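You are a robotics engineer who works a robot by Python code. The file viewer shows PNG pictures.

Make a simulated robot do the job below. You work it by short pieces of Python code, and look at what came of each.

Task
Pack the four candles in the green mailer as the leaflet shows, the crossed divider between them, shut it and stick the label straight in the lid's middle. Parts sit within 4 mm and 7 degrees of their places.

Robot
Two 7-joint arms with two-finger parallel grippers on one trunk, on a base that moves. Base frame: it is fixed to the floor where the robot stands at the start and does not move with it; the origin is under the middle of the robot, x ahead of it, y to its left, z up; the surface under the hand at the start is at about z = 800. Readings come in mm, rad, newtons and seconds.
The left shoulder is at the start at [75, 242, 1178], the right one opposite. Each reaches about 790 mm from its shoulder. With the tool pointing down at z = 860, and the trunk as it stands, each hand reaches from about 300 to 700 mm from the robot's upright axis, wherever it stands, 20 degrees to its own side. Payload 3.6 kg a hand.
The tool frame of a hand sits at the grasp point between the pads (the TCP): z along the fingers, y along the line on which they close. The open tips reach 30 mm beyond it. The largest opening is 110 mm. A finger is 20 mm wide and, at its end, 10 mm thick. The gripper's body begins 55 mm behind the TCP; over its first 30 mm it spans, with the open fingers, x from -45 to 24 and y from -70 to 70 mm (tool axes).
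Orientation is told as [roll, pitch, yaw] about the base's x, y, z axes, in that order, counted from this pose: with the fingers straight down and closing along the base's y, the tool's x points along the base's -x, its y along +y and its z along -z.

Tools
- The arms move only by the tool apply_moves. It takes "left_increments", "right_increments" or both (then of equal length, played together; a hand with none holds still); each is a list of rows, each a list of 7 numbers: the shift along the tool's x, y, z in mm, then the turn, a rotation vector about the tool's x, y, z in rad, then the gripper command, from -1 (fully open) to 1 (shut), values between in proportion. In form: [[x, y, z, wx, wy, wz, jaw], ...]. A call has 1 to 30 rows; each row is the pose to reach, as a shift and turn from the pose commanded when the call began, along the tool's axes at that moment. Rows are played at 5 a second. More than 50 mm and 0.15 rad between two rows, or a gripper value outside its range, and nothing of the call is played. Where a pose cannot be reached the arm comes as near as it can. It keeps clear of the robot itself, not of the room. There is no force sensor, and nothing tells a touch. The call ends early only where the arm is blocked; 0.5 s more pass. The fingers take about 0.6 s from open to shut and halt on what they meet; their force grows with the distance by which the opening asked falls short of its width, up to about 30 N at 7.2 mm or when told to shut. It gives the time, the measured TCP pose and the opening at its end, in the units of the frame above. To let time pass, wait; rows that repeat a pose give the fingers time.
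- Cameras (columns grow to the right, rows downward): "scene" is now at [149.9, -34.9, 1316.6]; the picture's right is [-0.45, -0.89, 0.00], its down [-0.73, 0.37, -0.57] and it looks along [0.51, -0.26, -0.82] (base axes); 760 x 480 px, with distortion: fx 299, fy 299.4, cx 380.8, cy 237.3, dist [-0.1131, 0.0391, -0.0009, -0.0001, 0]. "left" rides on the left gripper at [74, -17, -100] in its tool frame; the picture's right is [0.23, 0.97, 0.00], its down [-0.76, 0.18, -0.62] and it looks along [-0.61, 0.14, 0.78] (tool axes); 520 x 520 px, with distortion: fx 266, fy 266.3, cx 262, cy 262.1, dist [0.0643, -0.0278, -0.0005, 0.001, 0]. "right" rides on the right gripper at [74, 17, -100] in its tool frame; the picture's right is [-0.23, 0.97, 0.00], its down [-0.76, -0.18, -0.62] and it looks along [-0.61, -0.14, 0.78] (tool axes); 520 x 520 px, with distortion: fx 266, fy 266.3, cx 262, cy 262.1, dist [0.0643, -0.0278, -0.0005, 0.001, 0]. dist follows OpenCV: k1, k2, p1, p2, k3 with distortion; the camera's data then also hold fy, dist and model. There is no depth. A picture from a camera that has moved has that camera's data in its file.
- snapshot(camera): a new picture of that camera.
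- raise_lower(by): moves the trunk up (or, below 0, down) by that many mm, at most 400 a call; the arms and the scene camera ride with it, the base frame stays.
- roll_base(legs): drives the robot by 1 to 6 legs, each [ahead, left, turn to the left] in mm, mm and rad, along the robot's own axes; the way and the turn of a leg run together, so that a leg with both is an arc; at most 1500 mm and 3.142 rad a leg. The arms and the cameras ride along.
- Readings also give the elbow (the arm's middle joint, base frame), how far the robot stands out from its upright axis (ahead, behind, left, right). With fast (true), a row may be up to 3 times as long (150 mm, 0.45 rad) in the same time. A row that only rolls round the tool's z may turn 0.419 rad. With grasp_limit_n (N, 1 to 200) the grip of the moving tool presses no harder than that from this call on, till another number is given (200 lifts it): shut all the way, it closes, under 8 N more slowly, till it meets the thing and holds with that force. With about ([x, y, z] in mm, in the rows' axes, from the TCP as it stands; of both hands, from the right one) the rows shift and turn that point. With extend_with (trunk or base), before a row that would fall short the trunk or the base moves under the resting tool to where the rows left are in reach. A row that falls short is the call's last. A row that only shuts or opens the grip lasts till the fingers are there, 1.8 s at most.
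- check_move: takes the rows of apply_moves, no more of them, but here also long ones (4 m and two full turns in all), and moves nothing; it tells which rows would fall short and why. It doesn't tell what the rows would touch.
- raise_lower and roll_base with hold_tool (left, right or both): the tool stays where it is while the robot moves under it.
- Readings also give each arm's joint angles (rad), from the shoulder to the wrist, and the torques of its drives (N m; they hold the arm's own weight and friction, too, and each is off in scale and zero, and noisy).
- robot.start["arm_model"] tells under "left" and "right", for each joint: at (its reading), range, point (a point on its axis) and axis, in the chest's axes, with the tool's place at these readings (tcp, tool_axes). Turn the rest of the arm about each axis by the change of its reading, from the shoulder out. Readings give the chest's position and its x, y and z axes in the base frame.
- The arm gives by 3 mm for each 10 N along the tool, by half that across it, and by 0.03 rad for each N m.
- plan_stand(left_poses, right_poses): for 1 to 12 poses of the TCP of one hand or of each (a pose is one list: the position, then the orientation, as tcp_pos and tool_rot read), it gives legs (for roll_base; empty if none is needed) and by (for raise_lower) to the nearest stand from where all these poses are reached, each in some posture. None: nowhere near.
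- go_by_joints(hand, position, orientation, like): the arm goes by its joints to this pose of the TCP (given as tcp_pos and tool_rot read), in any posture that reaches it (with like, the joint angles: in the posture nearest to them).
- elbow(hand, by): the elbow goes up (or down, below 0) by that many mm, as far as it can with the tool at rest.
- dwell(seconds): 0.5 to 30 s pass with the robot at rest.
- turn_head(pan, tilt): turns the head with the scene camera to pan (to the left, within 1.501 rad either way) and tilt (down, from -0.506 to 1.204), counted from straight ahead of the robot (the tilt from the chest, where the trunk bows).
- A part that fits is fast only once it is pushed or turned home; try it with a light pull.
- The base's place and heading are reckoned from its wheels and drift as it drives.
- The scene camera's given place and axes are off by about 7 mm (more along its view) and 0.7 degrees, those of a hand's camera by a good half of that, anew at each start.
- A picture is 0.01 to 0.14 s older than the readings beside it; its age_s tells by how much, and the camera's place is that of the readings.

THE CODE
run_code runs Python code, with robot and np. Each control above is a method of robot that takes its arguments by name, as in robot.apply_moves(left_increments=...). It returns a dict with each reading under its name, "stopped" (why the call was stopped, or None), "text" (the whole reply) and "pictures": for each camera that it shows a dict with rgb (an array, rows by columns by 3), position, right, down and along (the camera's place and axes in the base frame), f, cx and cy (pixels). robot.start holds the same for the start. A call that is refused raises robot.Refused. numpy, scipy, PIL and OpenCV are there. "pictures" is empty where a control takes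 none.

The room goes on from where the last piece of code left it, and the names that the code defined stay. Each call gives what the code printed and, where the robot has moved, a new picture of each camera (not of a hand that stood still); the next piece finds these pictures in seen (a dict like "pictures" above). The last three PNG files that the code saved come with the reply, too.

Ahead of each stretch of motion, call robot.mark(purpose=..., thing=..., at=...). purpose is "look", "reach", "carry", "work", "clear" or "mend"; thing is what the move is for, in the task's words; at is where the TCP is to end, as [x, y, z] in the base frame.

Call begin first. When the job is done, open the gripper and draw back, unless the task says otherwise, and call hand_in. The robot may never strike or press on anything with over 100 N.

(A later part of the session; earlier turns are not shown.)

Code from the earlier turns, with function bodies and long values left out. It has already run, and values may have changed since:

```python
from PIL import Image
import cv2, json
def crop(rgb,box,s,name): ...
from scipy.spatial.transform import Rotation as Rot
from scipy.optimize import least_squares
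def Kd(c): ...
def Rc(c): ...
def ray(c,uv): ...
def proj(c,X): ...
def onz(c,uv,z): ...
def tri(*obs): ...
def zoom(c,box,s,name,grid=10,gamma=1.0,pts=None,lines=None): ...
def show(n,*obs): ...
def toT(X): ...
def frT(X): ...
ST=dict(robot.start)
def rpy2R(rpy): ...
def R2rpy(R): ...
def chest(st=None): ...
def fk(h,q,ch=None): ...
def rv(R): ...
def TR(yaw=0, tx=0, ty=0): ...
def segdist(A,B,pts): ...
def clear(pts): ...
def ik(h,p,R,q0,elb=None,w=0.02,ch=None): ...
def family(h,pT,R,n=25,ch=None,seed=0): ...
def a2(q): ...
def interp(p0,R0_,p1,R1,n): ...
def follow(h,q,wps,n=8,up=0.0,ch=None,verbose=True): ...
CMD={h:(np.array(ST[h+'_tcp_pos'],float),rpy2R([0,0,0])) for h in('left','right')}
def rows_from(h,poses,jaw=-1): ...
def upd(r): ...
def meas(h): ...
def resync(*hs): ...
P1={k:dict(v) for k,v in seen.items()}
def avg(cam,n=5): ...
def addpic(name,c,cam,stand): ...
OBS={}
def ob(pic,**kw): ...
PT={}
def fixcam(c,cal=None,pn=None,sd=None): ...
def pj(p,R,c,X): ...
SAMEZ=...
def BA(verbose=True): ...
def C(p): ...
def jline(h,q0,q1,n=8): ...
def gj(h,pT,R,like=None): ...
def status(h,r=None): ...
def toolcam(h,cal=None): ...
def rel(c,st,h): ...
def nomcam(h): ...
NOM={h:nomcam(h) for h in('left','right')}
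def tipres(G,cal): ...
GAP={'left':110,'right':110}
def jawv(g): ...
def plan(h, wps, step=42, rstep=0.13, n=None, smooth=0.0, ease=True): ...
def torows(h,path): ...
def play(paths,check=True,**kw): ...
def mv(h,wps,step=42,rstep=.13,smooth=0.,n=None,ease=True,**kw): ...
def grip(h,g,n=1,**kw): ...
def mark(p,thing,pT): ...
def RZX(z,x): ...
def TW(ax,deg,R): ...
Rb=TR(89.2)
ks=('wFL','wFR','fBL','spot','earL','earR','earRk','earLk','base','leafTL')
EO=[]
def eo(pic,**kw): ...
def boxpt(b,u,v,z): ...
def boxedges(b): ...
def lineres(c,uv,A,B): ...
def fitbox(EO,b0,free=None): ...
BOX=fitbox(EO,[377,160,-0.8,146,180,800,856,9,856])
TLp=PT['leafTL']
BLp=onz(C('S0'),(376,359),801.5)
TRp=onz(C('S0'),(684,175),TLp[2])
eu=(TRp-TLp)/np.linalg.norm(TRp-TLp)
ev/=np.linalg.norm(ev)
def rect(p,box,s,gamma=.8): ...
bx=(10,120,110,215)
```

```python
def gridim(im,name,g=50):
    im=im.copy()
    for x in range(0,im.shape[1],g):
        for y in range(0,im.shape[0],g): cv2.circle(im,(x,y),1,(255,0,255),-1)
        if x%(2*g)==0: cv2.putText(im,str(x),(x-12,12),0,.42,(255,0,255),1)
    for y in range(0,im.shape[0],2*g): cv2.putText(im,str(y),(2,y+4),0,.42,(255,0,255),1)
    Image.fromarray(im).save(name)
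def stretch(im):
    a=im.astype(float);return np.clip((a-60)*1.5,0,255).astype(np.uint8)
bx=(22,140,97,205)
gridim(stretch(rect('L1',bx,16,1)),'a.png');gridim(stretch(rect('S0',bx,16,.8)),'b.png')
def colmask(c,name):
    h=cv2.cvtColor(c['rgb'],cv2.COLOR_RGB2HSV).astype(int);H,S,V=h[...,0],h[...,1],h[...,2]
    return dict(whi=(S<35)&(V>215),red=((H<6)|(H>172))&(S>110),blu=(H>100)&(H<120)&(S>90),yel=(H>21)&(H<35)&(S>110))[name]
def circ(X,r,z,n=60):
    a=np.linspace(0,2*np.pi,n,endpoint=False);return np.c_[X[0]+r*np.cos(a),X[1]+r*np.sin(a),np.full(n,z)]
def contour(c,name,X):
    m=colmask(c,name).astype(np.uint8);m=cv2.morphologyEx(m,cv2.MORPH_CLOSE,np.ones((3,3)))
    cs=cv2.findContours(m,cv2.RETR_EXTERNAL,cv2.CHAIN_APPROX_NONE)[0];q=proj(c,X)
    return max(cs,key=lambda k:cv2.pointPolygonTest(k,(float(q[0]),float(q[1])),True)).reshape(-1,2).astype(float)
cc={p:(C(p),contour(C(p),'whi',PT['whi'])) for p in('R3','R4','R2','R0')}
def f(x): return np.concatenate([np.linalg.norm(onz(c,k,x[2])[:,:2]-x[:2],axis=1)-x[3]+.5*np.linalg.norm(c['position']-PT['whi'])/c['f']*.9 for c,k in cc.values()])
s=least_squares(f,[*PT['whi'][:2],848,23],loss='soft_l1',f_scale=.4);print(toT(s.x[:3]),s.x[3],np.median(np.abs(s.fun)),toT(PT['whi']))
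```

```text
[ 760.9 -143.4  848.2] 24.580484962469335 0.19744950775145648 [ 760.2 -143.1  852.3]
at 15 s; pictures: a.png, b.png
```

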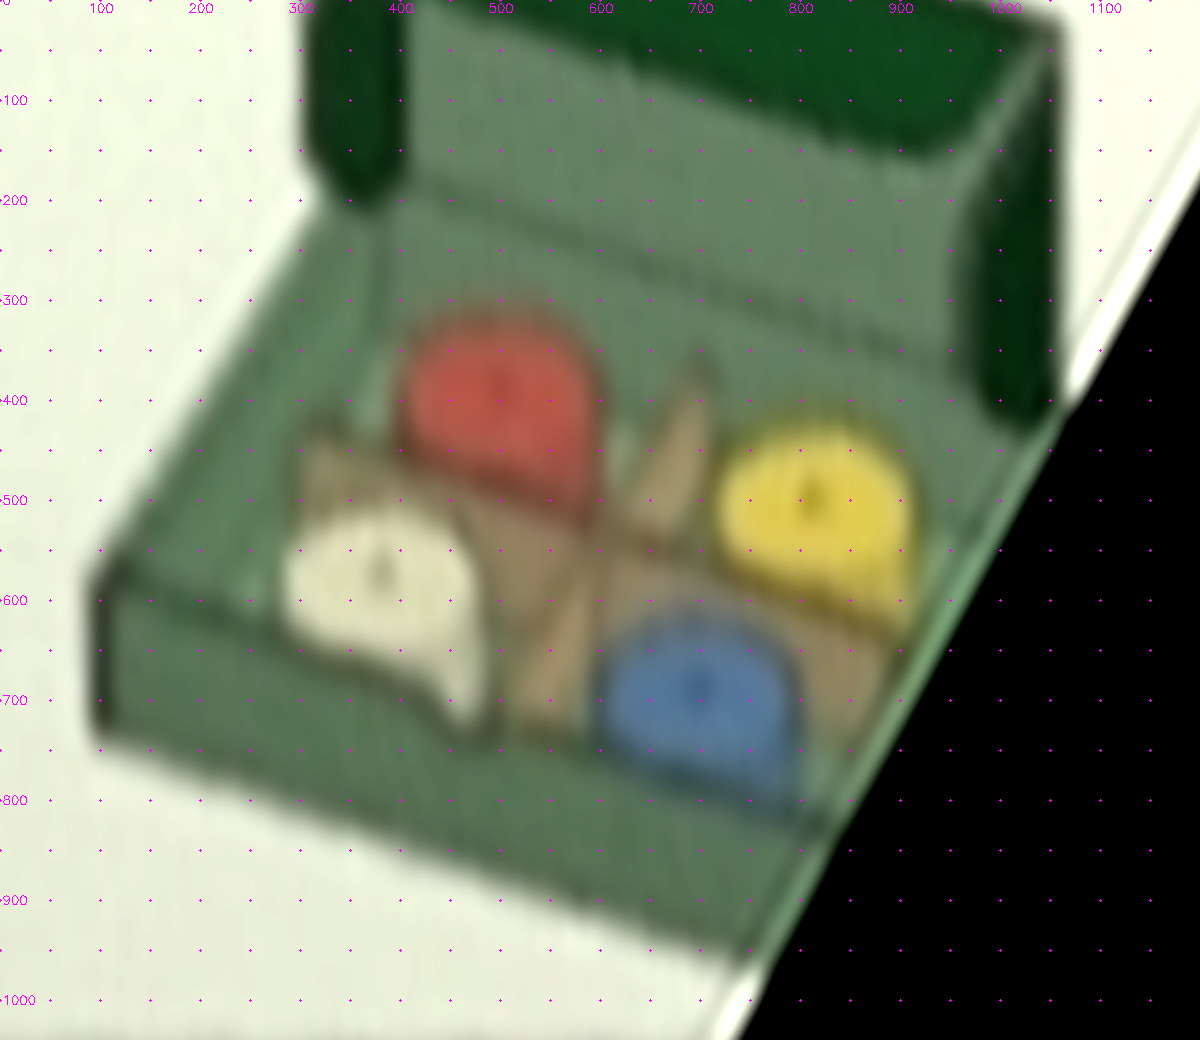

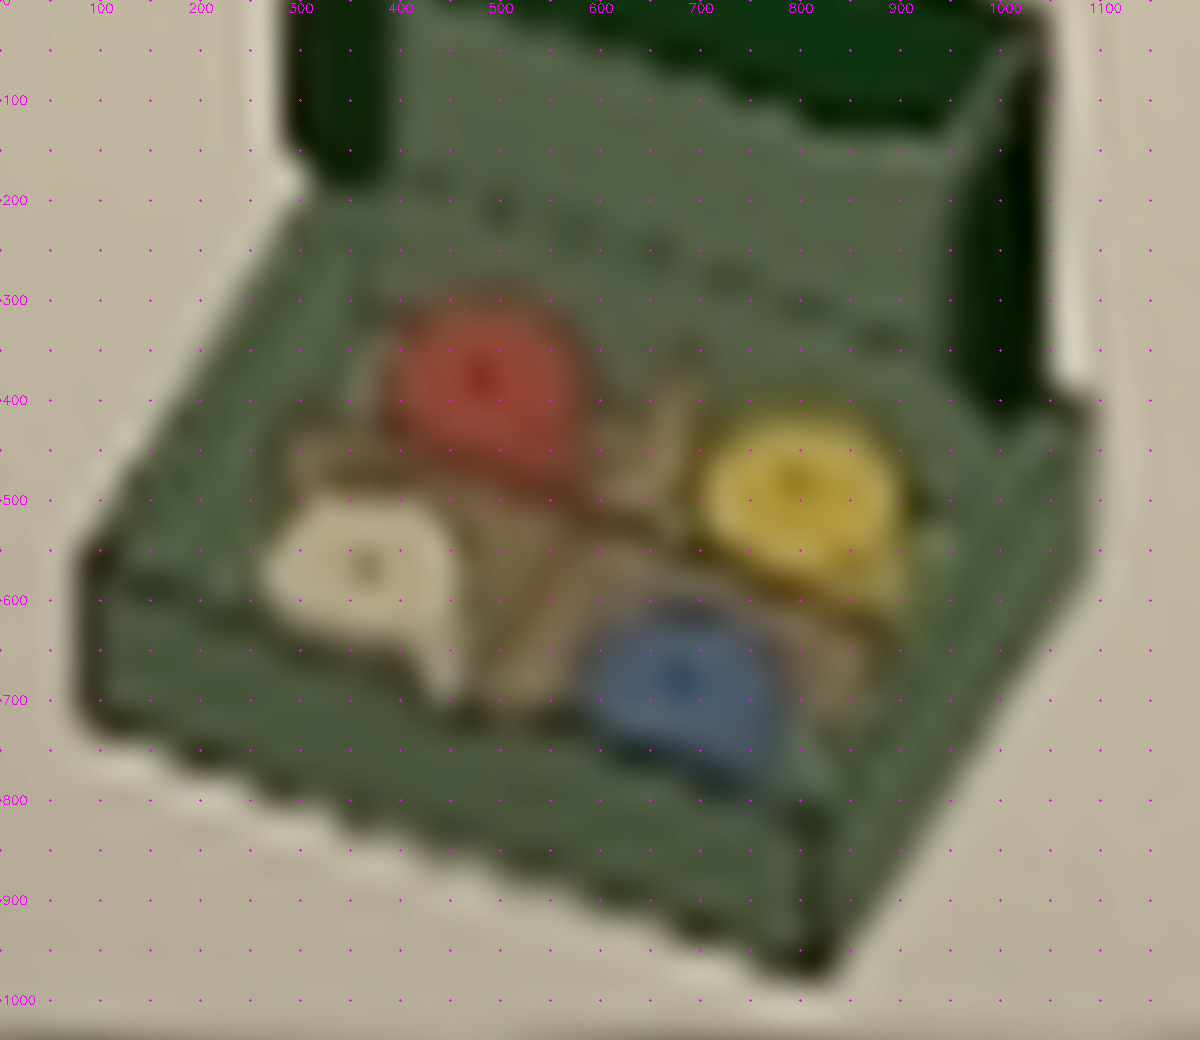

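```python
def handpose(p):
    # tool pose that goes with the fitted pose of a hand camera's picture
    c=C(p);h=c['cam'];n=fixcam(dict(NOM[h],cam=h));R=Rc(c)@Rc(n).T;return c['position']-R@n['position'],R
def onplane(c,uv,p0,n):
    v=ray(c,uv);return c['position']+v*((p0-c['position'])@n)/(v@n)
p,R=handpose('R6');print(toT(p),toT(rv(R@CMD['right'][1].T))*1000)
for uv in((223.5,170),(200,178.3)): print('L6',R.T@(onplane(C('L6'),uv,p,R[:,1])-p))
nr=fixcam(dict(NOM['right'],cam='right'));print(proj(nr,[[78.5,0,5],[78.5,1.6,51.3]]),'seen (193.6,38.9),(218.3,38.7)')
S=lambda x,z:p+R@[x,0,z]
zoom(C('S6'),(280,270,385,325),12,'a.png',gamma=.7,lines=[(S(78.5,5),S(78.5,51.3)),(S(-78.5,51.3),S(78.5,51.3)),(S(-78.5,5),S(78.5,5))])
follow('right',ST['right_joint angles'],[([377,157.5,900],Rb),([377,157.5,855],Rb)])
```

```text
[ 378.3  159.3 1060.1] [-2.5  0.5 -2.4]
L6 [-79.2  -0.   55.3]
L6 [-79.9  -0.    6.7]
[[194.4  35.6]
 [218.1  36.2]] seen (193.6,38.9),(218.3,38.7)
  [377.  157.5 900. ] [ 1.8  -0.01 -2.29  1.95  1.68 -0.99  1.09] elb [ 512.4  -10.  1283.4] [217, 177, 125, 135] min 125 err 0.0
  [377.  157.5 855. ] [ 1.68 -0.04 -2.35  1.86  1.58 -0.96  1.09] elb [ 509.6   -3.7 1245.6] [193, 141, 100, 133] min 100 err 0.0
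at 15 s; pictures: a.png
```

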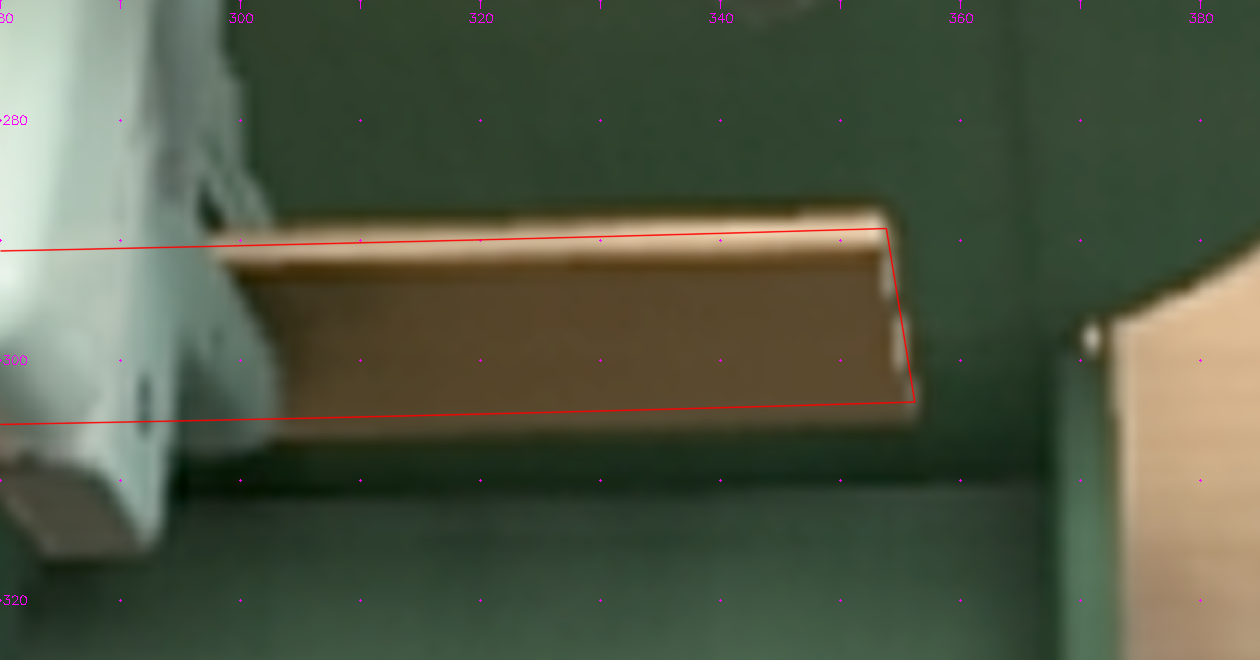

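```python
Rb=TR(89.1)
mark('carry','long divider strip',[377.2,156.6,856])
r=mv('right',[([377.2,156.6,950],Rb,0),([377.2,156.6,866],Rb,0)],step=36)
addpic('R7',avg('right',8),'right',1);addpic('L7',avg('left',8),'left',1);addpic('S7',avg('scene',8),'scene',1)
p,R=handpose('R7');S=lambda x,z,y=0:p+R@[x,y,z]
sl=[(S(77.5,5.5),S(77.5,52.5)),(S(-79.5,52.5),S(77.5,52.5)),(S(-79.5,5.5),S(77.5,5.5)),(S(-79.5,5.5),S(-79.5,52.5))]
zoom(C('R7'),(0,0,520,330),2.6,'a.png',gamma=.55,lines=list(boxedges(BOX).values()),grid=0)
zoom(C('S7'),(240,280,395,395),8,'b.png',gamma=.55,lines=list(boxedges(BOX).values())+sl,grid=0)
```

```text
right t 17.1 tcp [378.5 156.2 865.9] err [ 1.3 -0.4 -0.1] [-3.  -1.   3.8] gap 2.6 
   q [ 1.66  0.02 -2.28  1.89  1.59 -1.06  1.1 ] elb [ 517.9  -19.7 1241.8] [190, 141, 99, 132] chest [133.5, 0.3, 1260.6] STOP: None
at 17 s; pictures: scene, right, a.png, b.png
```

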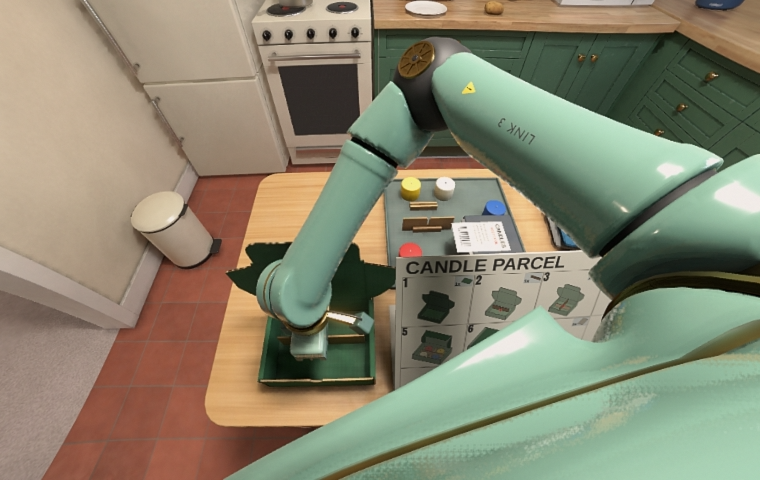

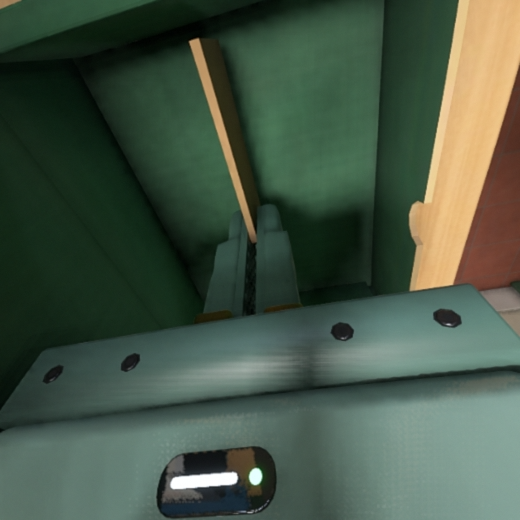

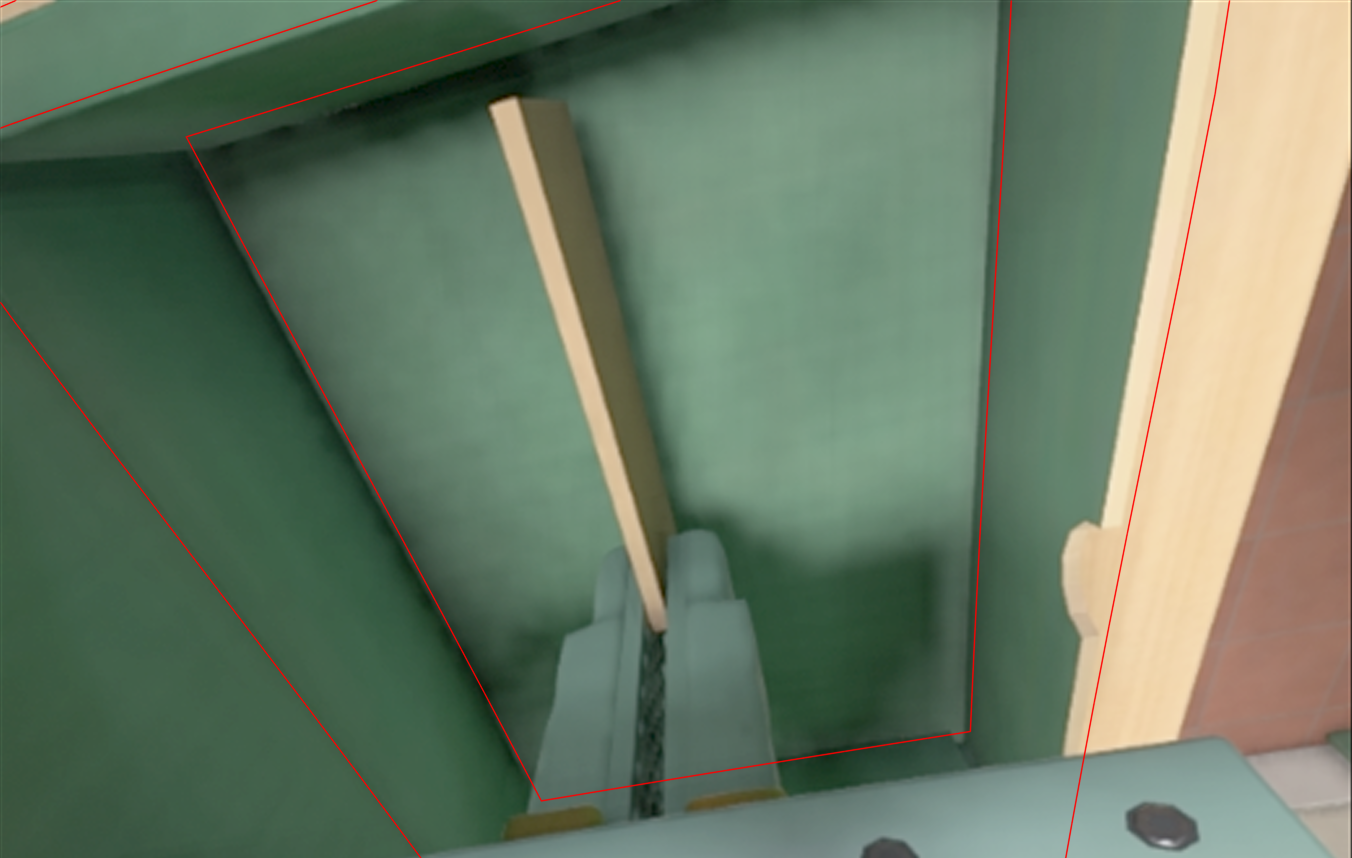

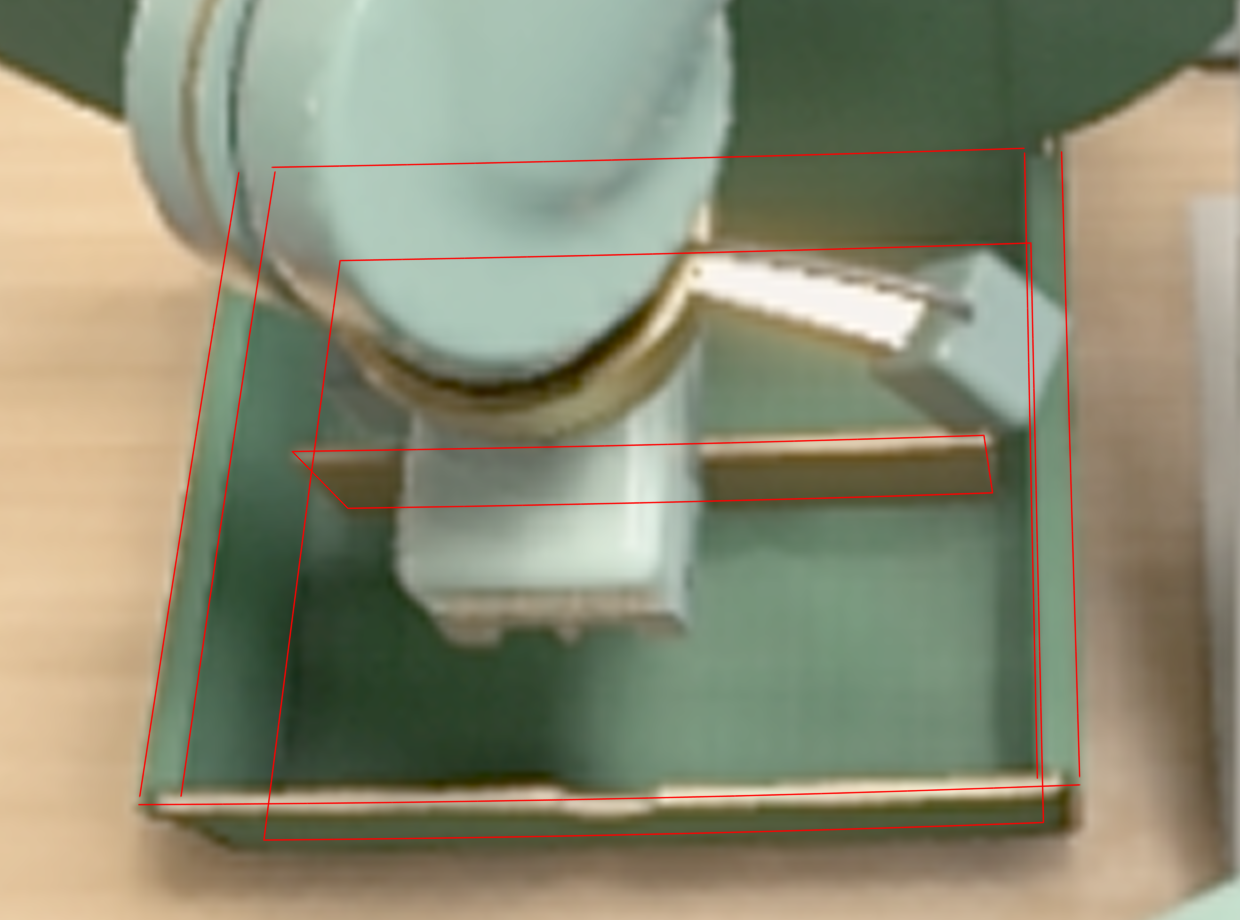

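```python
ob('R7',fBR=(72.3,58),fFL=(367.3,282.7))
BA(verbose=('fBR','fFL','fBL'))
eo('R7',fB=[(72.3,58),(165.4,232)],fF=[(383.5,2),(372.3,269)],fR=[(72.3,58),(253.8,2)],fL=[(303.8,291),(367.3,282.7)],tRi=[(0,53.8),(155.8,0)],tF=[(463.8,0),(427.7,202.3)])
BOX=fitbox(EO,BOX)
b7=fitbox([e for e in EO if e[0]=='R7'],BOX,[0,1,2,3,6])
p,R=handpose('R7');print(toT(p),toT(rv(R@CMD['right'][1].T))*1000)
print(toT(onz(C('R7'),[(423.8,202),(416.5,245)],862)))
```

```text
rms 0.25 stand {0: array([ 0.6,  0.4, -2.6])}
scene [-0.7  1.4  0.5  3.5  8.1 -1. ] +- [1.3 1.1 0.9 2.2 2.3 2. ]
left [-1.5 -0.9 -2.1  0.6  1.9  3.5] +- [0.4 0.4 0.5 1.8 1.8 1.6]
right [ 1.1 -0.8  1.  -5.5 10.5  2.8] +- [0.4 0.4 0.5 1.9 2.3 1.8]
  outlier L0 lLt [1.3 0.6]
fBL      [449.9 247.  804.8] [0.9 0.7 1.4]
fBR      [445.4  67.5 804.9] [0.6 0.7 1.4]
fFL      [311.5 248.8 804.8] [0.7 0.9 1.3]
box [377.4  157.81  -0.84 141.42 180.46 803.62 861.8    9.11 865.18] rms 0.61 [('R6', 'fF', np.float64(-1.3)), ('R6', 'fR', np.float64(-1.0)), ('R6', 'tF', np.float64(-1.5)), ('R6', 'hinge', np.float64(-1.1)), ('L2', 'fB', np.float64(-1.0)), ('L2', 'tLo', np.float64(1.4)), ('R7', 'fR', np.float64(-1.3)), ('R7', 'fR', np.float64(-2.2)), ('R7', 'fL', np.float64(1.3))]
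box [377.41 157.78  -0.84 141.14 180.46 803.62 861.54   9.11 865.18] rms 0.94 [('R7', 'fR', np.float64(-1.4)), ('R7', 'fR', np.float64(-2.3)), ('R7', 'fL', np.float64(1.3))]
[379.6 154.8 865.3] [-1.3 -0.  -1.6]
[[306.9 147.3 862. ]
 [307.3 169.4 862. ]]
at 17 s; pictures: none, as the robot has not moved
```

```python
pl=np.array([375.6,158.1,856.2])
mv('right',[([375.6,158.1,861],Rb,0),(pl,Rb,0)],n=3,ease=False)
c8=avg('right',4)
mark('clear','long divider strip',[375.6,158.1,900])
r=play({'right':[(CMD['right'][0],CMD['right'][1],g) for g in(6,10,14,14)]},check=False)
```

```text
right t 18.0 tcp [375.3 158.8 854.6] err [-0.3  0.7 -1.6] [-3.  -1.   4.8] gap 2.6 
   q [ 1.62  0.02 -2.28  1.85  1.58 -1.07  1.09] elb [ 513.8  -17.6 1229.7] [181, 130, 93, 134] chest [133.4, 0.1, 1262.3] STOP: None
right t 19.0 tcp [375.  158.9 854.4] err [-0.6  0.8 -1.8] [-5.   1.1  4.8] gap 13.9 
   q [ 1.62  0.02 -2.28  1.85  1.58 -1.07  1.09] elb [ 513.6  -18.4 1228.3] [181, 130, 94, 134] chest [133.5, 0.3, 1262.3] STOP: None
at 19 s; pictures: scene, right
```

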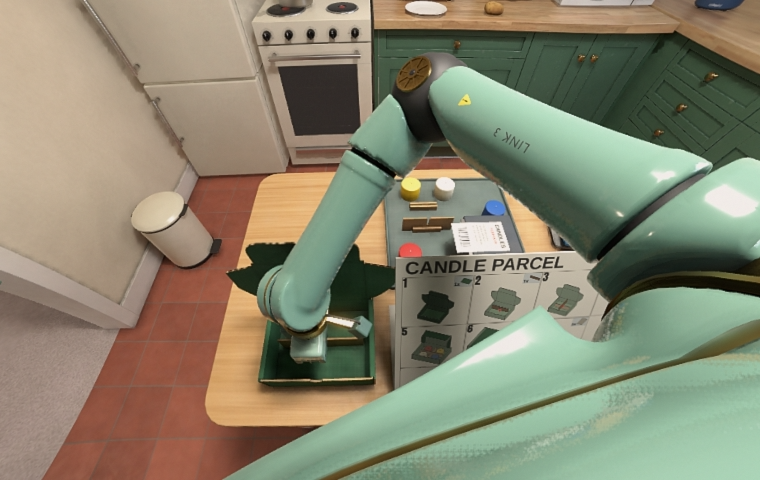

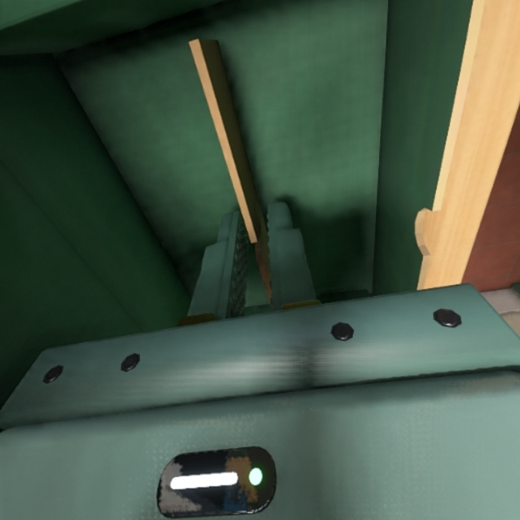

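```python
addpic('R8',avg('right',8),'right',1)
a,b=toT(PT['sLt']),toT(PT['sRt']);ms=(a+b)/2;yws=90-np.degrees(np.arctan2(a[0]-b[0],a[1]-b[1]));print(ms,yws,np.linalg.norm(a-b))
Rs=TR(yws);OFF=-14.
gs=toT(frT([ms[0],ms[1],863.])-Rs[:,0]*OFF);print(gs)
TILT=8.
RLS=Rot.from_euler('y',-TILT,degrees=True).as_matrix();pLS=np.array([-22,0,22.])-30*RLS[:,2];print(RLS[:,2]*10,pLS)
def handover(pc,dip):
    # pc: strip origin (base frame); returns the poses of both hands
    Rr=RZX([0,np.cos(np.radians(dip)),-np.sin(np.radians(dip))],[-1,0,0]);pr=pc-Rr@[OFF,0,54.5]
    RS=Rr@np.diag([1.,-1,-1]);return (pr,Rr),(pc+RS@pLS,RS@RLS)
back=[([375.6,158.1,1000],Rb),([400,150,1125],Rb),([540,70,1125],Rs),([gs[0],gs[1]+10,1020],Rs),([gs[0],gs[1],893],Rs),(gs,Rs)]
qs=follow('right',ST['right_joint angles'],back)
for pc,dip in(([560,0,1200],0),([560,0,1190],20),([560,-20,1180],30)):
    print(pc,dip);(pr,Rr),(pL,RL)=handover(np.array(pc,float),dip)
    follow('right',qs,[([gs[0],gs[1],960],Rs),(toT(pr),Rr),(toT(pr-50*Rr[:,2]),Rr)])
    follow('left',ST['left_joint angles'],[(toT(pL-70*RL[:,2]),RL),(toT(pL),RL),(toT(pL-50*RL[:,2]),RL),([390,158,1000],TR(0,0,-8)),([393,158,858],TR(0,0,-8))])
```

```text
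[645.2 -81.1 855.5] 89.1585566275171 120.4553403479443
[645.  -95.1 863. ]
[-1.4 -0.   9.9] [-17.8   0.   -7.7]
  [ 375.6  158.1 1000. ] [ 1.97  0.11 -2.08  2.09  1.95 -1.19  1.07] elb [ 517.1  -43.7 1341.9] [246, 246, 190, 161] min 104 err 0.0
  [ 400  150 1125] [ 2.22  0.26 -1.91  2.09  2.38 -1.39  0.9 ] elb [ 503.1 -100.9 1416. ] [267, 340, 287, 239] min 201 err 0.0
  [ 540   70 1125] [ 2.16  0.64 -2.01  1.96  2.37 -1.57  0.51] elb [ 522.8 -212.  1377.9] [257, 333, 288, 240] min 257 err 0.0
  [ 645.   -85.1 1020. ] [ 1.93  1.04 -2.09  1.81  2.08 -1.5   0.02] elb [ 502.1 -322.2 1294.5] [225, 253, 260, 247] min 225 err 0.0
  [645.  -95.1 893. ] [ 1.63  0.97 -2.11  1.65  1.82 -1.18 -0.1 ] elb [ 515.1 -301.3 1239.2] [190, 203, 205, 227] min 190 err 0.0
  [645.  -95.1 863. ] [ 1.55  0.93 -2.11  1.59  1.78 -1.11 -0.13] elb [ 518.4 -291.5 1223.9] [179, 192, 195, 227] min 179 err 0.0
[560, 0, 1200] 0
  [645.  -95.1 960. ] [ 1.79  1.04 -2.1   1.76  1.94 -1.35 -0.05] elb [ 506.  -319.2 1269.4] [209, 229, 231, 230] min 183 err 0.0
  [ 521.   172.3 1200. ] [ 1.15  0.85 -1.12  1.89  2.83 -0.75  0.46] elb [ 511.1 -274.9 1163.1] [132, 144, 181, 213] min 132 err 0.0
  [ 541.3  126.6 1200. ] [ 1.    0.92 -0.9   1.88  2.84 -0.94  0.55] elb [ 491.7 -301.9 1147.8] [114, 120, 169, 227] min 114 err 0.0
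  [ 487.6  301.4 1200. ] [ 1.18  0.93 -1.15  1.92  2.84 -0.61  0.39] elb [ 121.2  574.3 1174.4] [501, 581, 461, 416] min 461 err 0.0
  [ 524.7  242.1 1200. ] [ 1.27  0.75 -1.27  1.86  2.71 -0.44  0.41] elb [ 177.6  552.9 1175.3] [501, 532, 404, 363] min 404 err 0.0
  [ 498.2  284.5 1200. ] [ 1.21  0.88 -1.19  1.91  2.8  -0.56  0.4 ] elb [ 137.2  569.3 1174. ] [501, 567, 445, 400] min 409 err 0.0
  [ 390  158 1000] [ 2.06  0.   -2.15  2.09  1.78 -1.04  1.9 ] elb [ 320.   381.4 1366.9] [466, 388, 195, 161] min 195 err 0.0
  [393 158 858] [ 1.69 -0.09 -2.35  1.85  1.41 -0.96  1.99] elb [ 344.6  363.5 1248.8] [396, 306, 140, 133] min 140 err 0.0
[560, 0, 1190] 20
  [645.  -95.1 960. ] [ 1.79  1.04 -2.1   1.76  1.94 -1.35 -0.05] elb [ 506.  -319.2 1269.4] [209, 229, 231, 230] min 183 err 0.0
  [ 519.6  175.3 1208.6] [ 1.79  0.87 -1.7   1.91  2.84 -0.7   0.62] elb [ 528.8 -270.  1287.1] [219, 257, 274, 251] min 216 err 0.0
  [ 538.7  132.4 1225.7] [ 1.72  0.99 -1.55  1.9   2.84 -0.89  0.72] elb [ 514.8 -303.1 1273.2] [212, 239, 268, 274] min 212 err 0.0
  [ 489.5  297.2 1163.7] [ 0.62  0.63 -0.64  1.79  2.84 -0.83  0.27] elb [ 113.8  499.7 1045.4] [498, 504, 426, 384] min 426 err 0.0
  [ 524.9  241.6 1187.4] [ 0.75  0.5  -0.76  1.77  2.71 -0.66  0.28] elb [ 163.3  481.5 1050.2] [483, 462, 373, 337] min 373 err 0.0
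  [ 499.6  281.3 1170.4] [ 0.66  0.59 -0.68  1.79  2.8  -0.78  0.27] elb [ 127.6  495.1 1045.9] [495, 492, 410, 370] min 378 err 0.0
  [ 390  158 1000] [ 1.65  0.18 -1.82  2.09  1.78 -1.62  2.01] elb [ 315.4  436.2 1251.9] [455, 373, 195, 161] min 195 err 0.0
  [393 158 858] [ 1.33  0.15 -1.97  1.85  1.39 -1.47  1.89] elb [ 300.   420.8 1147.7] [421, 331, 140, 133] min 140 err 0.0
[560, -20, 1180] 30
  [645.  -95.1 960. ] [ 1.79  1.04 -2.1   1.76  1.94 -1.35 -0.05] elb [ 506.  -319.2 1269.4] [209, 229, 231, 230] min 183 err 0.0
  [ 526.1  160.7 1207.3] [ 2.    0.85 -1.87  1.9   2.81 -0.78  0.75] elb [ 522.4 -269.2 1328.2] [239, 292, 300, 268] min 216 err 0.0
  [ 543.7  121.1 1232.3] [ 1.98  0.97 -1.77  1.88  2.84 -0.97  0.83] elb [ 510.2 -300.6 1319.2] [237, 279, 306, 297] min 237 err 0.0
  [ 500.   273.7 1141.5] [ 0.49  0.39 -0.53  1.68  2.84 -0.97  0.21] elb [125.1 435.2 999.3] [465, 437, 387, 348] min 387 err 0.0
  [ 533.3  222.8 1176.1] [ 0.6   0.28 -0.62  1.67  2.72 -0.8   0.21] elb [ 169.   417.2 1007.3] [437, 399, 338, 304] min 338 err 0.0
  [ 509.5  259.2 1151.4] [ 0.52  0.36 -0.56  1.68  2.8  -0.92  0.21] elb [ 137.1  430.5 1000.8] [457, 426, 372, 334] min 342 err 0.0
  [ 390  158 1000] [ 1.56  0.2  -1.73  2.09  1.79 -1.75  2.04] elb [ 310.8  440.3 1224. ] [451, 368, 195, 161] min 195 err 0.0
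  [393 158 858] [ 1.23  0.19 -1.87  1.85  1.38 -1.58  1.87] elb [ 285.5  424.9 1123.3] [425, 334, 140, 133] min 140 err 0.0
at 19 s; pictures: none, as the robot has not moved
```

```python
mark('clear','long divider strip',[375.6,158.1,930])
pr=plan('right',[([375.6,158.1,892],Rb,14)],n=2,ease=False)
sv=CMD['right'];CMD['right']=pr[-1][:2];GAP['right']=14
pr+=plan('right',[([375.6,158.1,1050],Rb,16),([390,150,1120],Rb,16),([530,70,1120],Rs,16),([gs[0],gs[1]+5,1010],Rs,16),([gs[0],gs[1],950],Rs,16),(gs,Rs,16)],smooth=.9);CMD['right']=sv
print(len(pr))
mark('reach','short divider strip',gs)
r=play({'right':pr})
```

```text
22
right t 23.9 tcp [646.4 -94.5 865.4] err [1.5 0.6 2.4] [ 4.  -0.1  0.8] gap 16.0 
   q [ 1.56  0.94 -2.11  1.6   1.78 -1.11 -0.13] elb [ 517.6 -291.8 1221.7] [179, 192, 195, 227] chest [132.8, -1.1, 1261.2] STOP: None
at 24 s; pictures: scene, right
```

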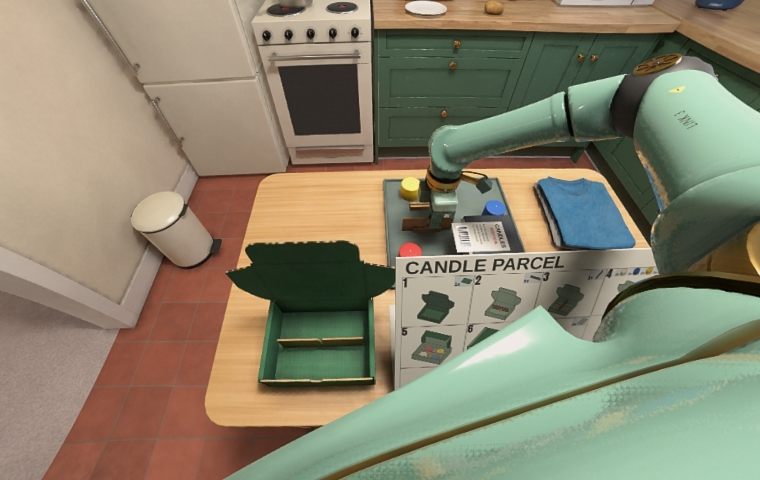

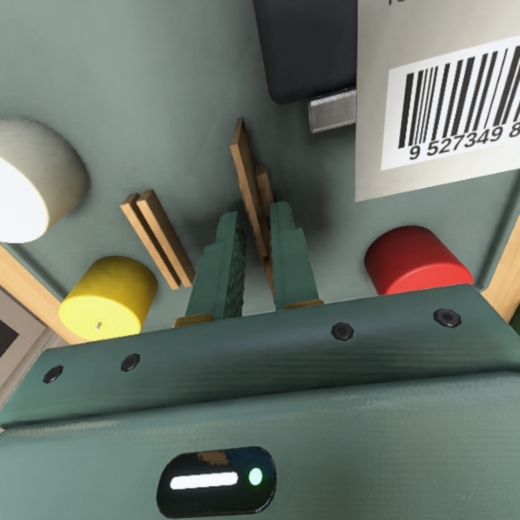

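```python
addpic('R9',avg('right',6),'right',1);addpic('S9',avg('scene',8),'scene',1);addpic('L9',avg('left',8),'left',1)
grip('right',0,grasp_limit_n=15)
(pHr,RHr),(pHl,RHl)=handover(np.array([555,0,1180.]),15)
mark('carry','short divider strip',toT(pHr))
pr=plan('right',[([gs[0],gs[1],888],Rs,0)],n=2,ease=False)
sv=CMD['right'];CMD['right']=pr[-1][:2]
pr+=plan('right',[([gs[0],gs[1],940],Rs,0),([610,0,1100],Rot.from_matrix(np.array([Rs,RHr])).mean([.6,.4]).as_matrix(),0),(toT(pHr),RHr,0)],smooth=1.2);CMD['right']=sv
pl_=plan('left',[(toT(pHl-55*RHl[:,2]),RHl,18)],n=len(pr))
print(len(pr))
r=play({'right':pr,'left':pl_})
```

```text
right t 24.6 tcp [645.9 -94.6 865.4] err [0.9 0.5 2.4] [3.1 5.  3.8] gap 2.3 
   q [ 1.56  0.93 -2.11  1.59  1.79 -1.12 -0.14] elb [ 516.3 -292.2 1221.5] [177, 191, 194, 227] chest [133.1, -0.1, 1259.6] STOP: None
18
right t 28.6 tcp [ 517.2  172.1 1194.1] err [ 1.6  0.1 -0. ] [ 2.6 -1.  -3. ] gap 2.1 
   q [ 1.39  0.88 -1.28  1.93  2.59 -0.78  0.79] elb [ 524.3 -276.6 1210.9] [169, 188, 219, 230] chest [133.0, 0.2, 1261.5] STOP: None
left t 28.6 tcp [ 491.8  283.2 1165.2] err [-0.1 -1.5  1.3] [-4.3 -0.3 -6.8] gap 18.3 
   q [ 0.63  0.6  -0.62  1.83  2.63 -0.82  0.45] elb [ 123.4  494.6 1043.4] [496, 499, 420, 377] chest [133.0, 0.2, 1261.5] STOP: None
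at 29 s; pictures: scene, right, left
```

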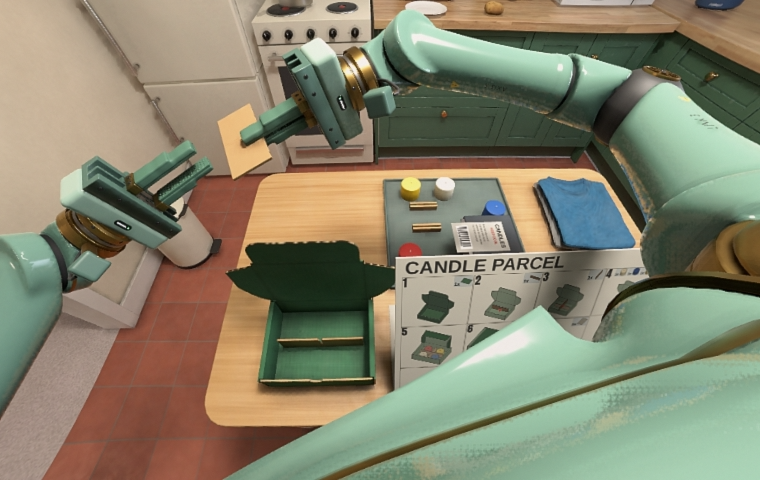

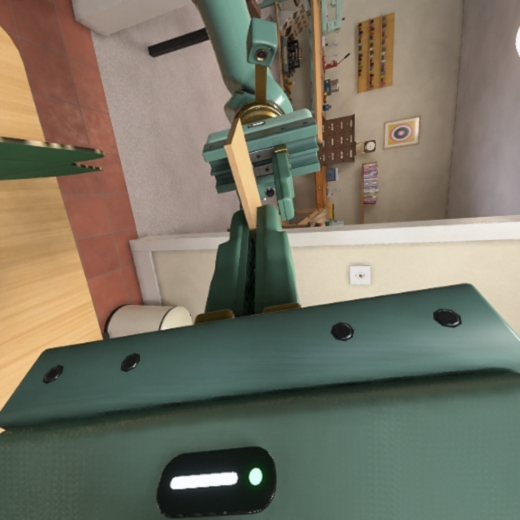

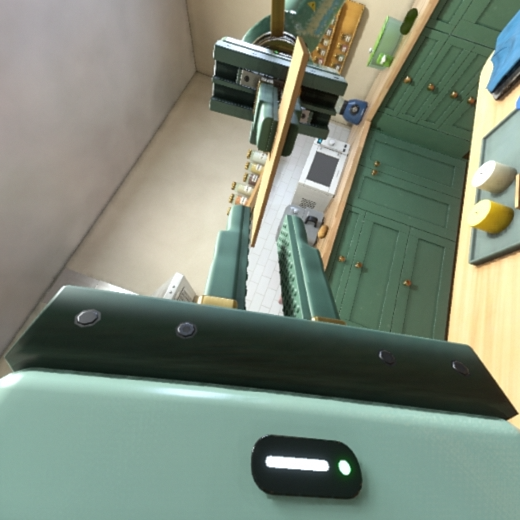

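```python
addpic('R10',avg('right',6),'right',1);addpic('S10',avg('scene',8),'scene',1);addpic('L10',avg('left',8),'left',1);ST10=dict(ST)
p,R=handpose('R10');S=lambda x,z,y=0:p+R@[x+OFF,y,z]
HB=47.;LB=60.3
cs=[S(LB,8.5),S(LB,8.5+HB),S(-LB,8.5+HB),S(-LB,8.5)]
sl=[(cs[i],cs[(i+1)%4]) for i in range(4)]
zoom(C('S10'),(170,90,300,200),10,'a.png',gamma=.9,lines=sl)
zoom(C('L10'),(215,25,335,265),5.5,'b.png',gamma=.8,lines=sl)
zoom(C('R10'),(200,100,310,240),8,'c.png',gamma=.8,lines=sl)
for k in('S10','L10','R10'):print(k,proj(C(k),cs))
```

```text
S10 [[272.  154.4]
 [234.2 176.7]
 [217.9 119.8]
 [249.1 101.7]]
L10 [[301.7  39.9]
 [308.9  56.4]
 [254.2 247.4]
 [256.8 212.1]]
R10 [[228.7 147.8]
 [236.5 120. ]
 [279.  285.2]
 [283.3 334.9]]
at 29 s; pictures: a.png, b.png, c.png
```

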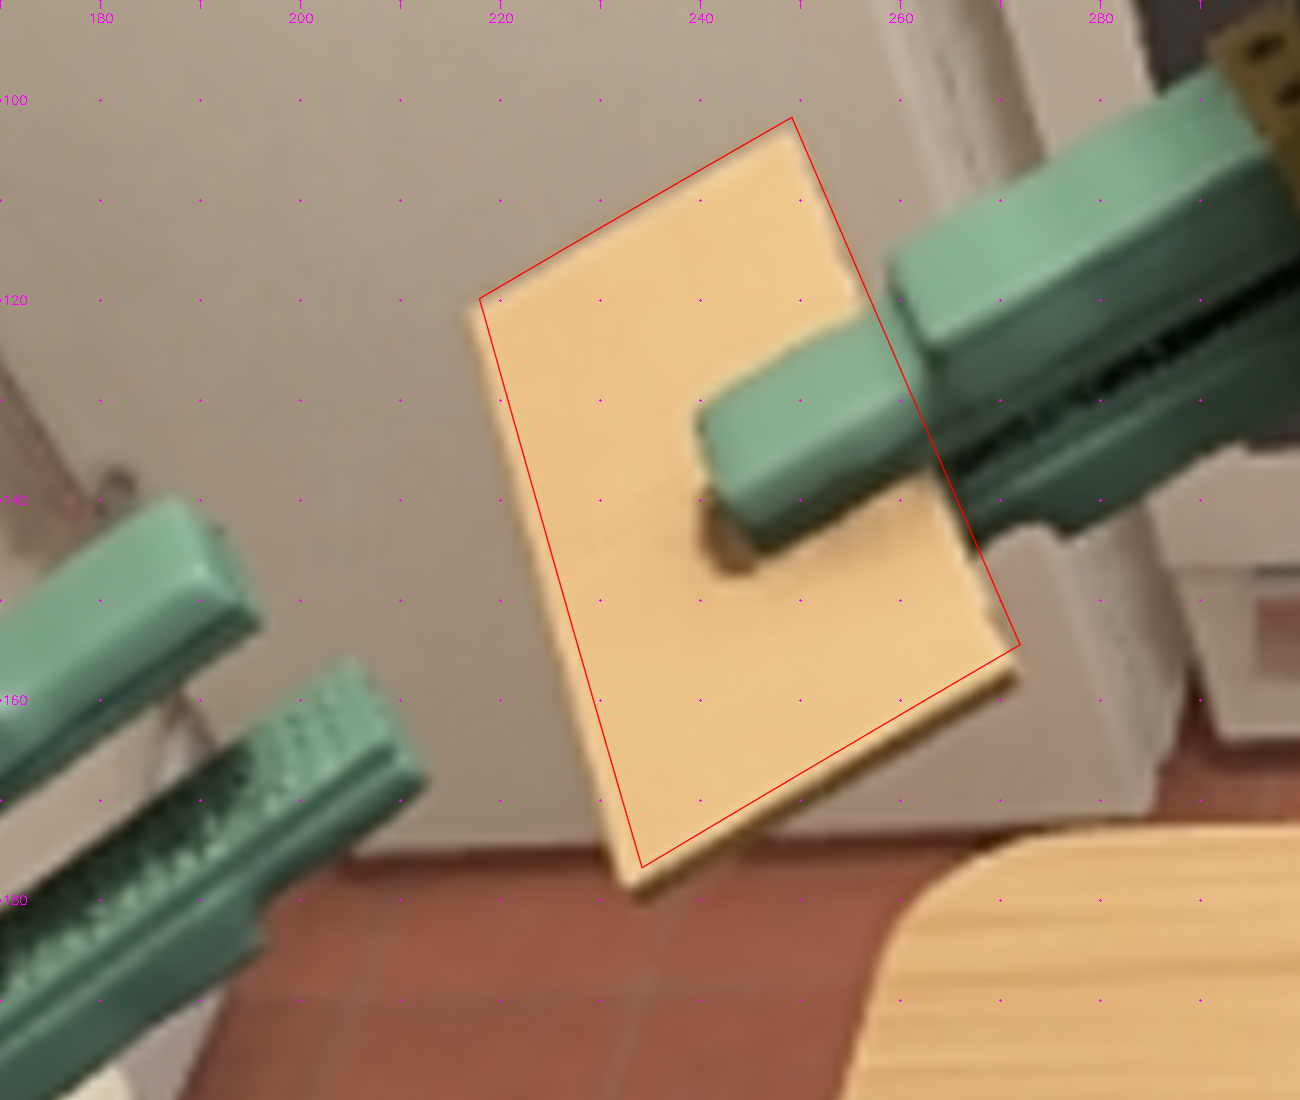

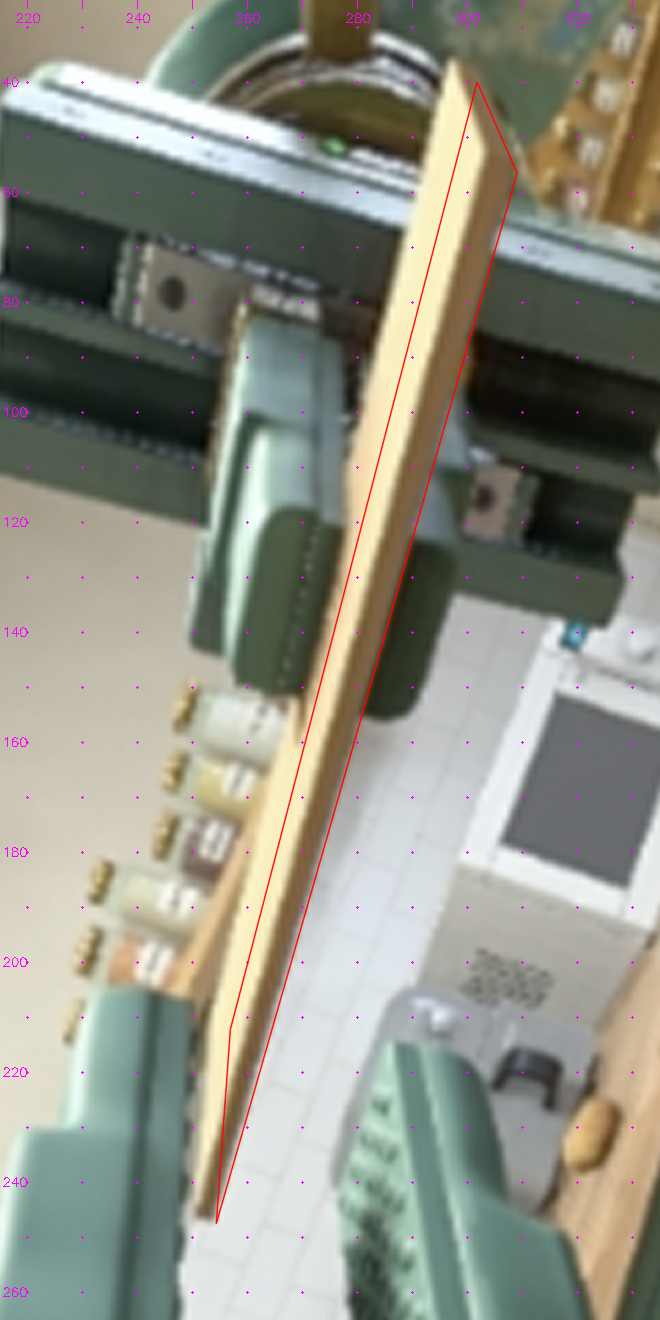

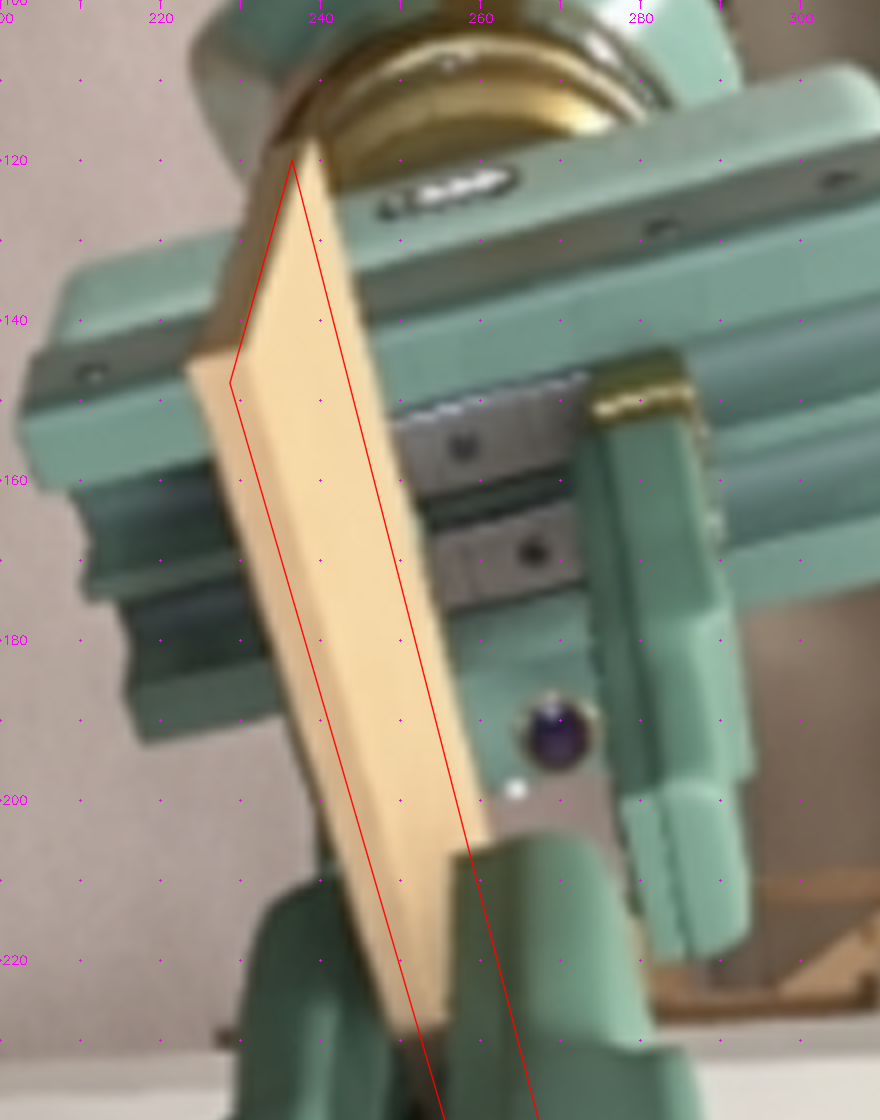

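```python
ob('S10',b1=(271.5,157),b2=(233,179.3),b3=(217.2,121.6),yel=(410.7,182.5),whi=(445.2,182.3),blu=(496,205.8),red=(410,250.3),wFL=(259.6,380.4),wFR=(372.3,378.2))
ob('L10',b1=(299,36.5),b2=(305.8,53.6),b3=(252,246.3));ob('R10',b1=(227,144.7),b2=(236,117.8))
ob('R9',sRt=(241,118.5),lab3=(355.7,201.7),yel=(98,327.5))
del OBS['sRt']['R9']
BA(verbose=('b1','b2','b3','lab3','yel'))
p,R=handpose('R10');print('in right',[R.T@(PT[k]-p) for k in('b1','b2','b3')]);print(toT(p-CMD['right'][0]),rv(R.T@CMD['right'][1])*1000)
pL,RL=handpose('L10');print('in left',[RL.T@(PT[k]-pL) for k in('b1','b2','b3')]);print(toT(pL-CMD['left'][0]),rv(RL.T@CMD['left'][1])*1000)
print('wanted',[RLS.T@(np.array(v)-pLS)+[0,0,55] for v in([LB,0,HB],[LB,0,0],[-LB,0,0])])
print(np.linalg.norm(PT['b1']-PT['b2']),np.linalg.norm(PT['b3']-PT['b2']))
```

```text
rms 0.24 stand {0: array([ 0.5,  0.4, -2.3])}
scene [-0.6  0.5 -0.   2.5  7.9 -0.4] +- [1.2 1.  0.8 1.9 2.1 1.9]
left [-1.4 -0.8 -2.4  0.4  1.6  4.5] +- [0.4 0.4 0.5 1.7 1.8 1.6]
right [ 1.  -0.8  0.8 -5.7 10.7  3.7] +- [0.4 0.4 0.5 1.8 2.1 1.7]
  outlier L0 lLt [1.4 0.6]
yel      [763.4 -53.4 852.8] [0.7 0.6 0.9]
lab3     [ 606.6 -120.9  882.9] [0.5 0.5 0.8]
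b1       [ 471.7  159.2 1190.9] [0.6 0.8 0.6]
b2       [ 453.1  201.6 1178.7] [0.6 0.8 0.6]
b3       [ 563.1  249.8 1179. ] [1.  0.8 0.7]
in right [array([47.4, -0.4,  9.2]), array([47.1, -0.2, 57.1]), array([-73. ,  -0. ,  56.3])]
[ 2.9 -1.5 -0.6] [ 2.  -0.6 -0.7]
in left [array([83. ,  1.8, 99.4]), array([76.5,  1.5, 52. ]), array([-42.5,   0.9,  68.4])]
[-0.  -0.5  0.1] [ 0.3 -8.7  3.9]
wanted [array([85. ,  0. , 98.3]), array([78.4,  0. , 51.8]), array([-41. ,   0. ,  68.5])]
47.837286710094816 120.0868499759078
at 29 s; pictures: none, as the robot has not moved
```

```python
nr=fixcam(dict(NOM['right'],cam='right'))
for uv in((360.4,184),(368,182),(381,181.5),(398,200),(402,205),(417,204.3),(440,231),(470,275)): print(uv,onplane(nr,uv,np.array([9.5,0,0]),np.array([1.,0,0])))
p0,R0_=CMD['left'];tl=p0+R0_@[-1.5,1.3,55.3]
mark('reach','short divider strip',toT(tl))
mv('left',[(toT(tl),R0_,16)],step=22)
r=grip('left',0,grasp_limit_n=25)
```

```text
(360.4, 184) [ 9.5 55.2 30. ]
(368, 182) [ 9.5 58.9 30.3]
(381, 181.5) [ 9.5 64.2 27.8]
(398, 200) [ 9.5 64.3  7.7]
(402, 205) [ 9.5 64.1  3.2]
(417, 204.3) [ 9.5 69.1  1.4]
(440, 231) [  9.5  68.1 -18.4]
(470, 275) [  9.5  65.  -40.6]
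left t 30.0 tcp [ 522.   239.3 1176.2] err [ 0.2 -0.7 -0.6] [-1.5 -1.   0.1] gap 16.7 
   q [ 0.72  0.49 -0.7   1.8   2.48 -0.7   0.49] elb [ 158.3  475.3 1040.7] [481, 461, 376, 337] chest [133.1, 0.3, 1261.1] STOP: None
left t 30.7 tcp [ 522.   239.4 1177.8] err [ 0.2 -0.6  1. ] [-1.5 -1.   0.1] gap 2.1 
   q [ 0.72  0.49 -0.7   1.81  2.48 -0.7   0.5 ] elb [ 157.8  477.3 1042.9] [481, 461, 377, 338] chest [133.0, 0.3, 1261.1] STOP: None
at 31 s; pictures: scene, left
```

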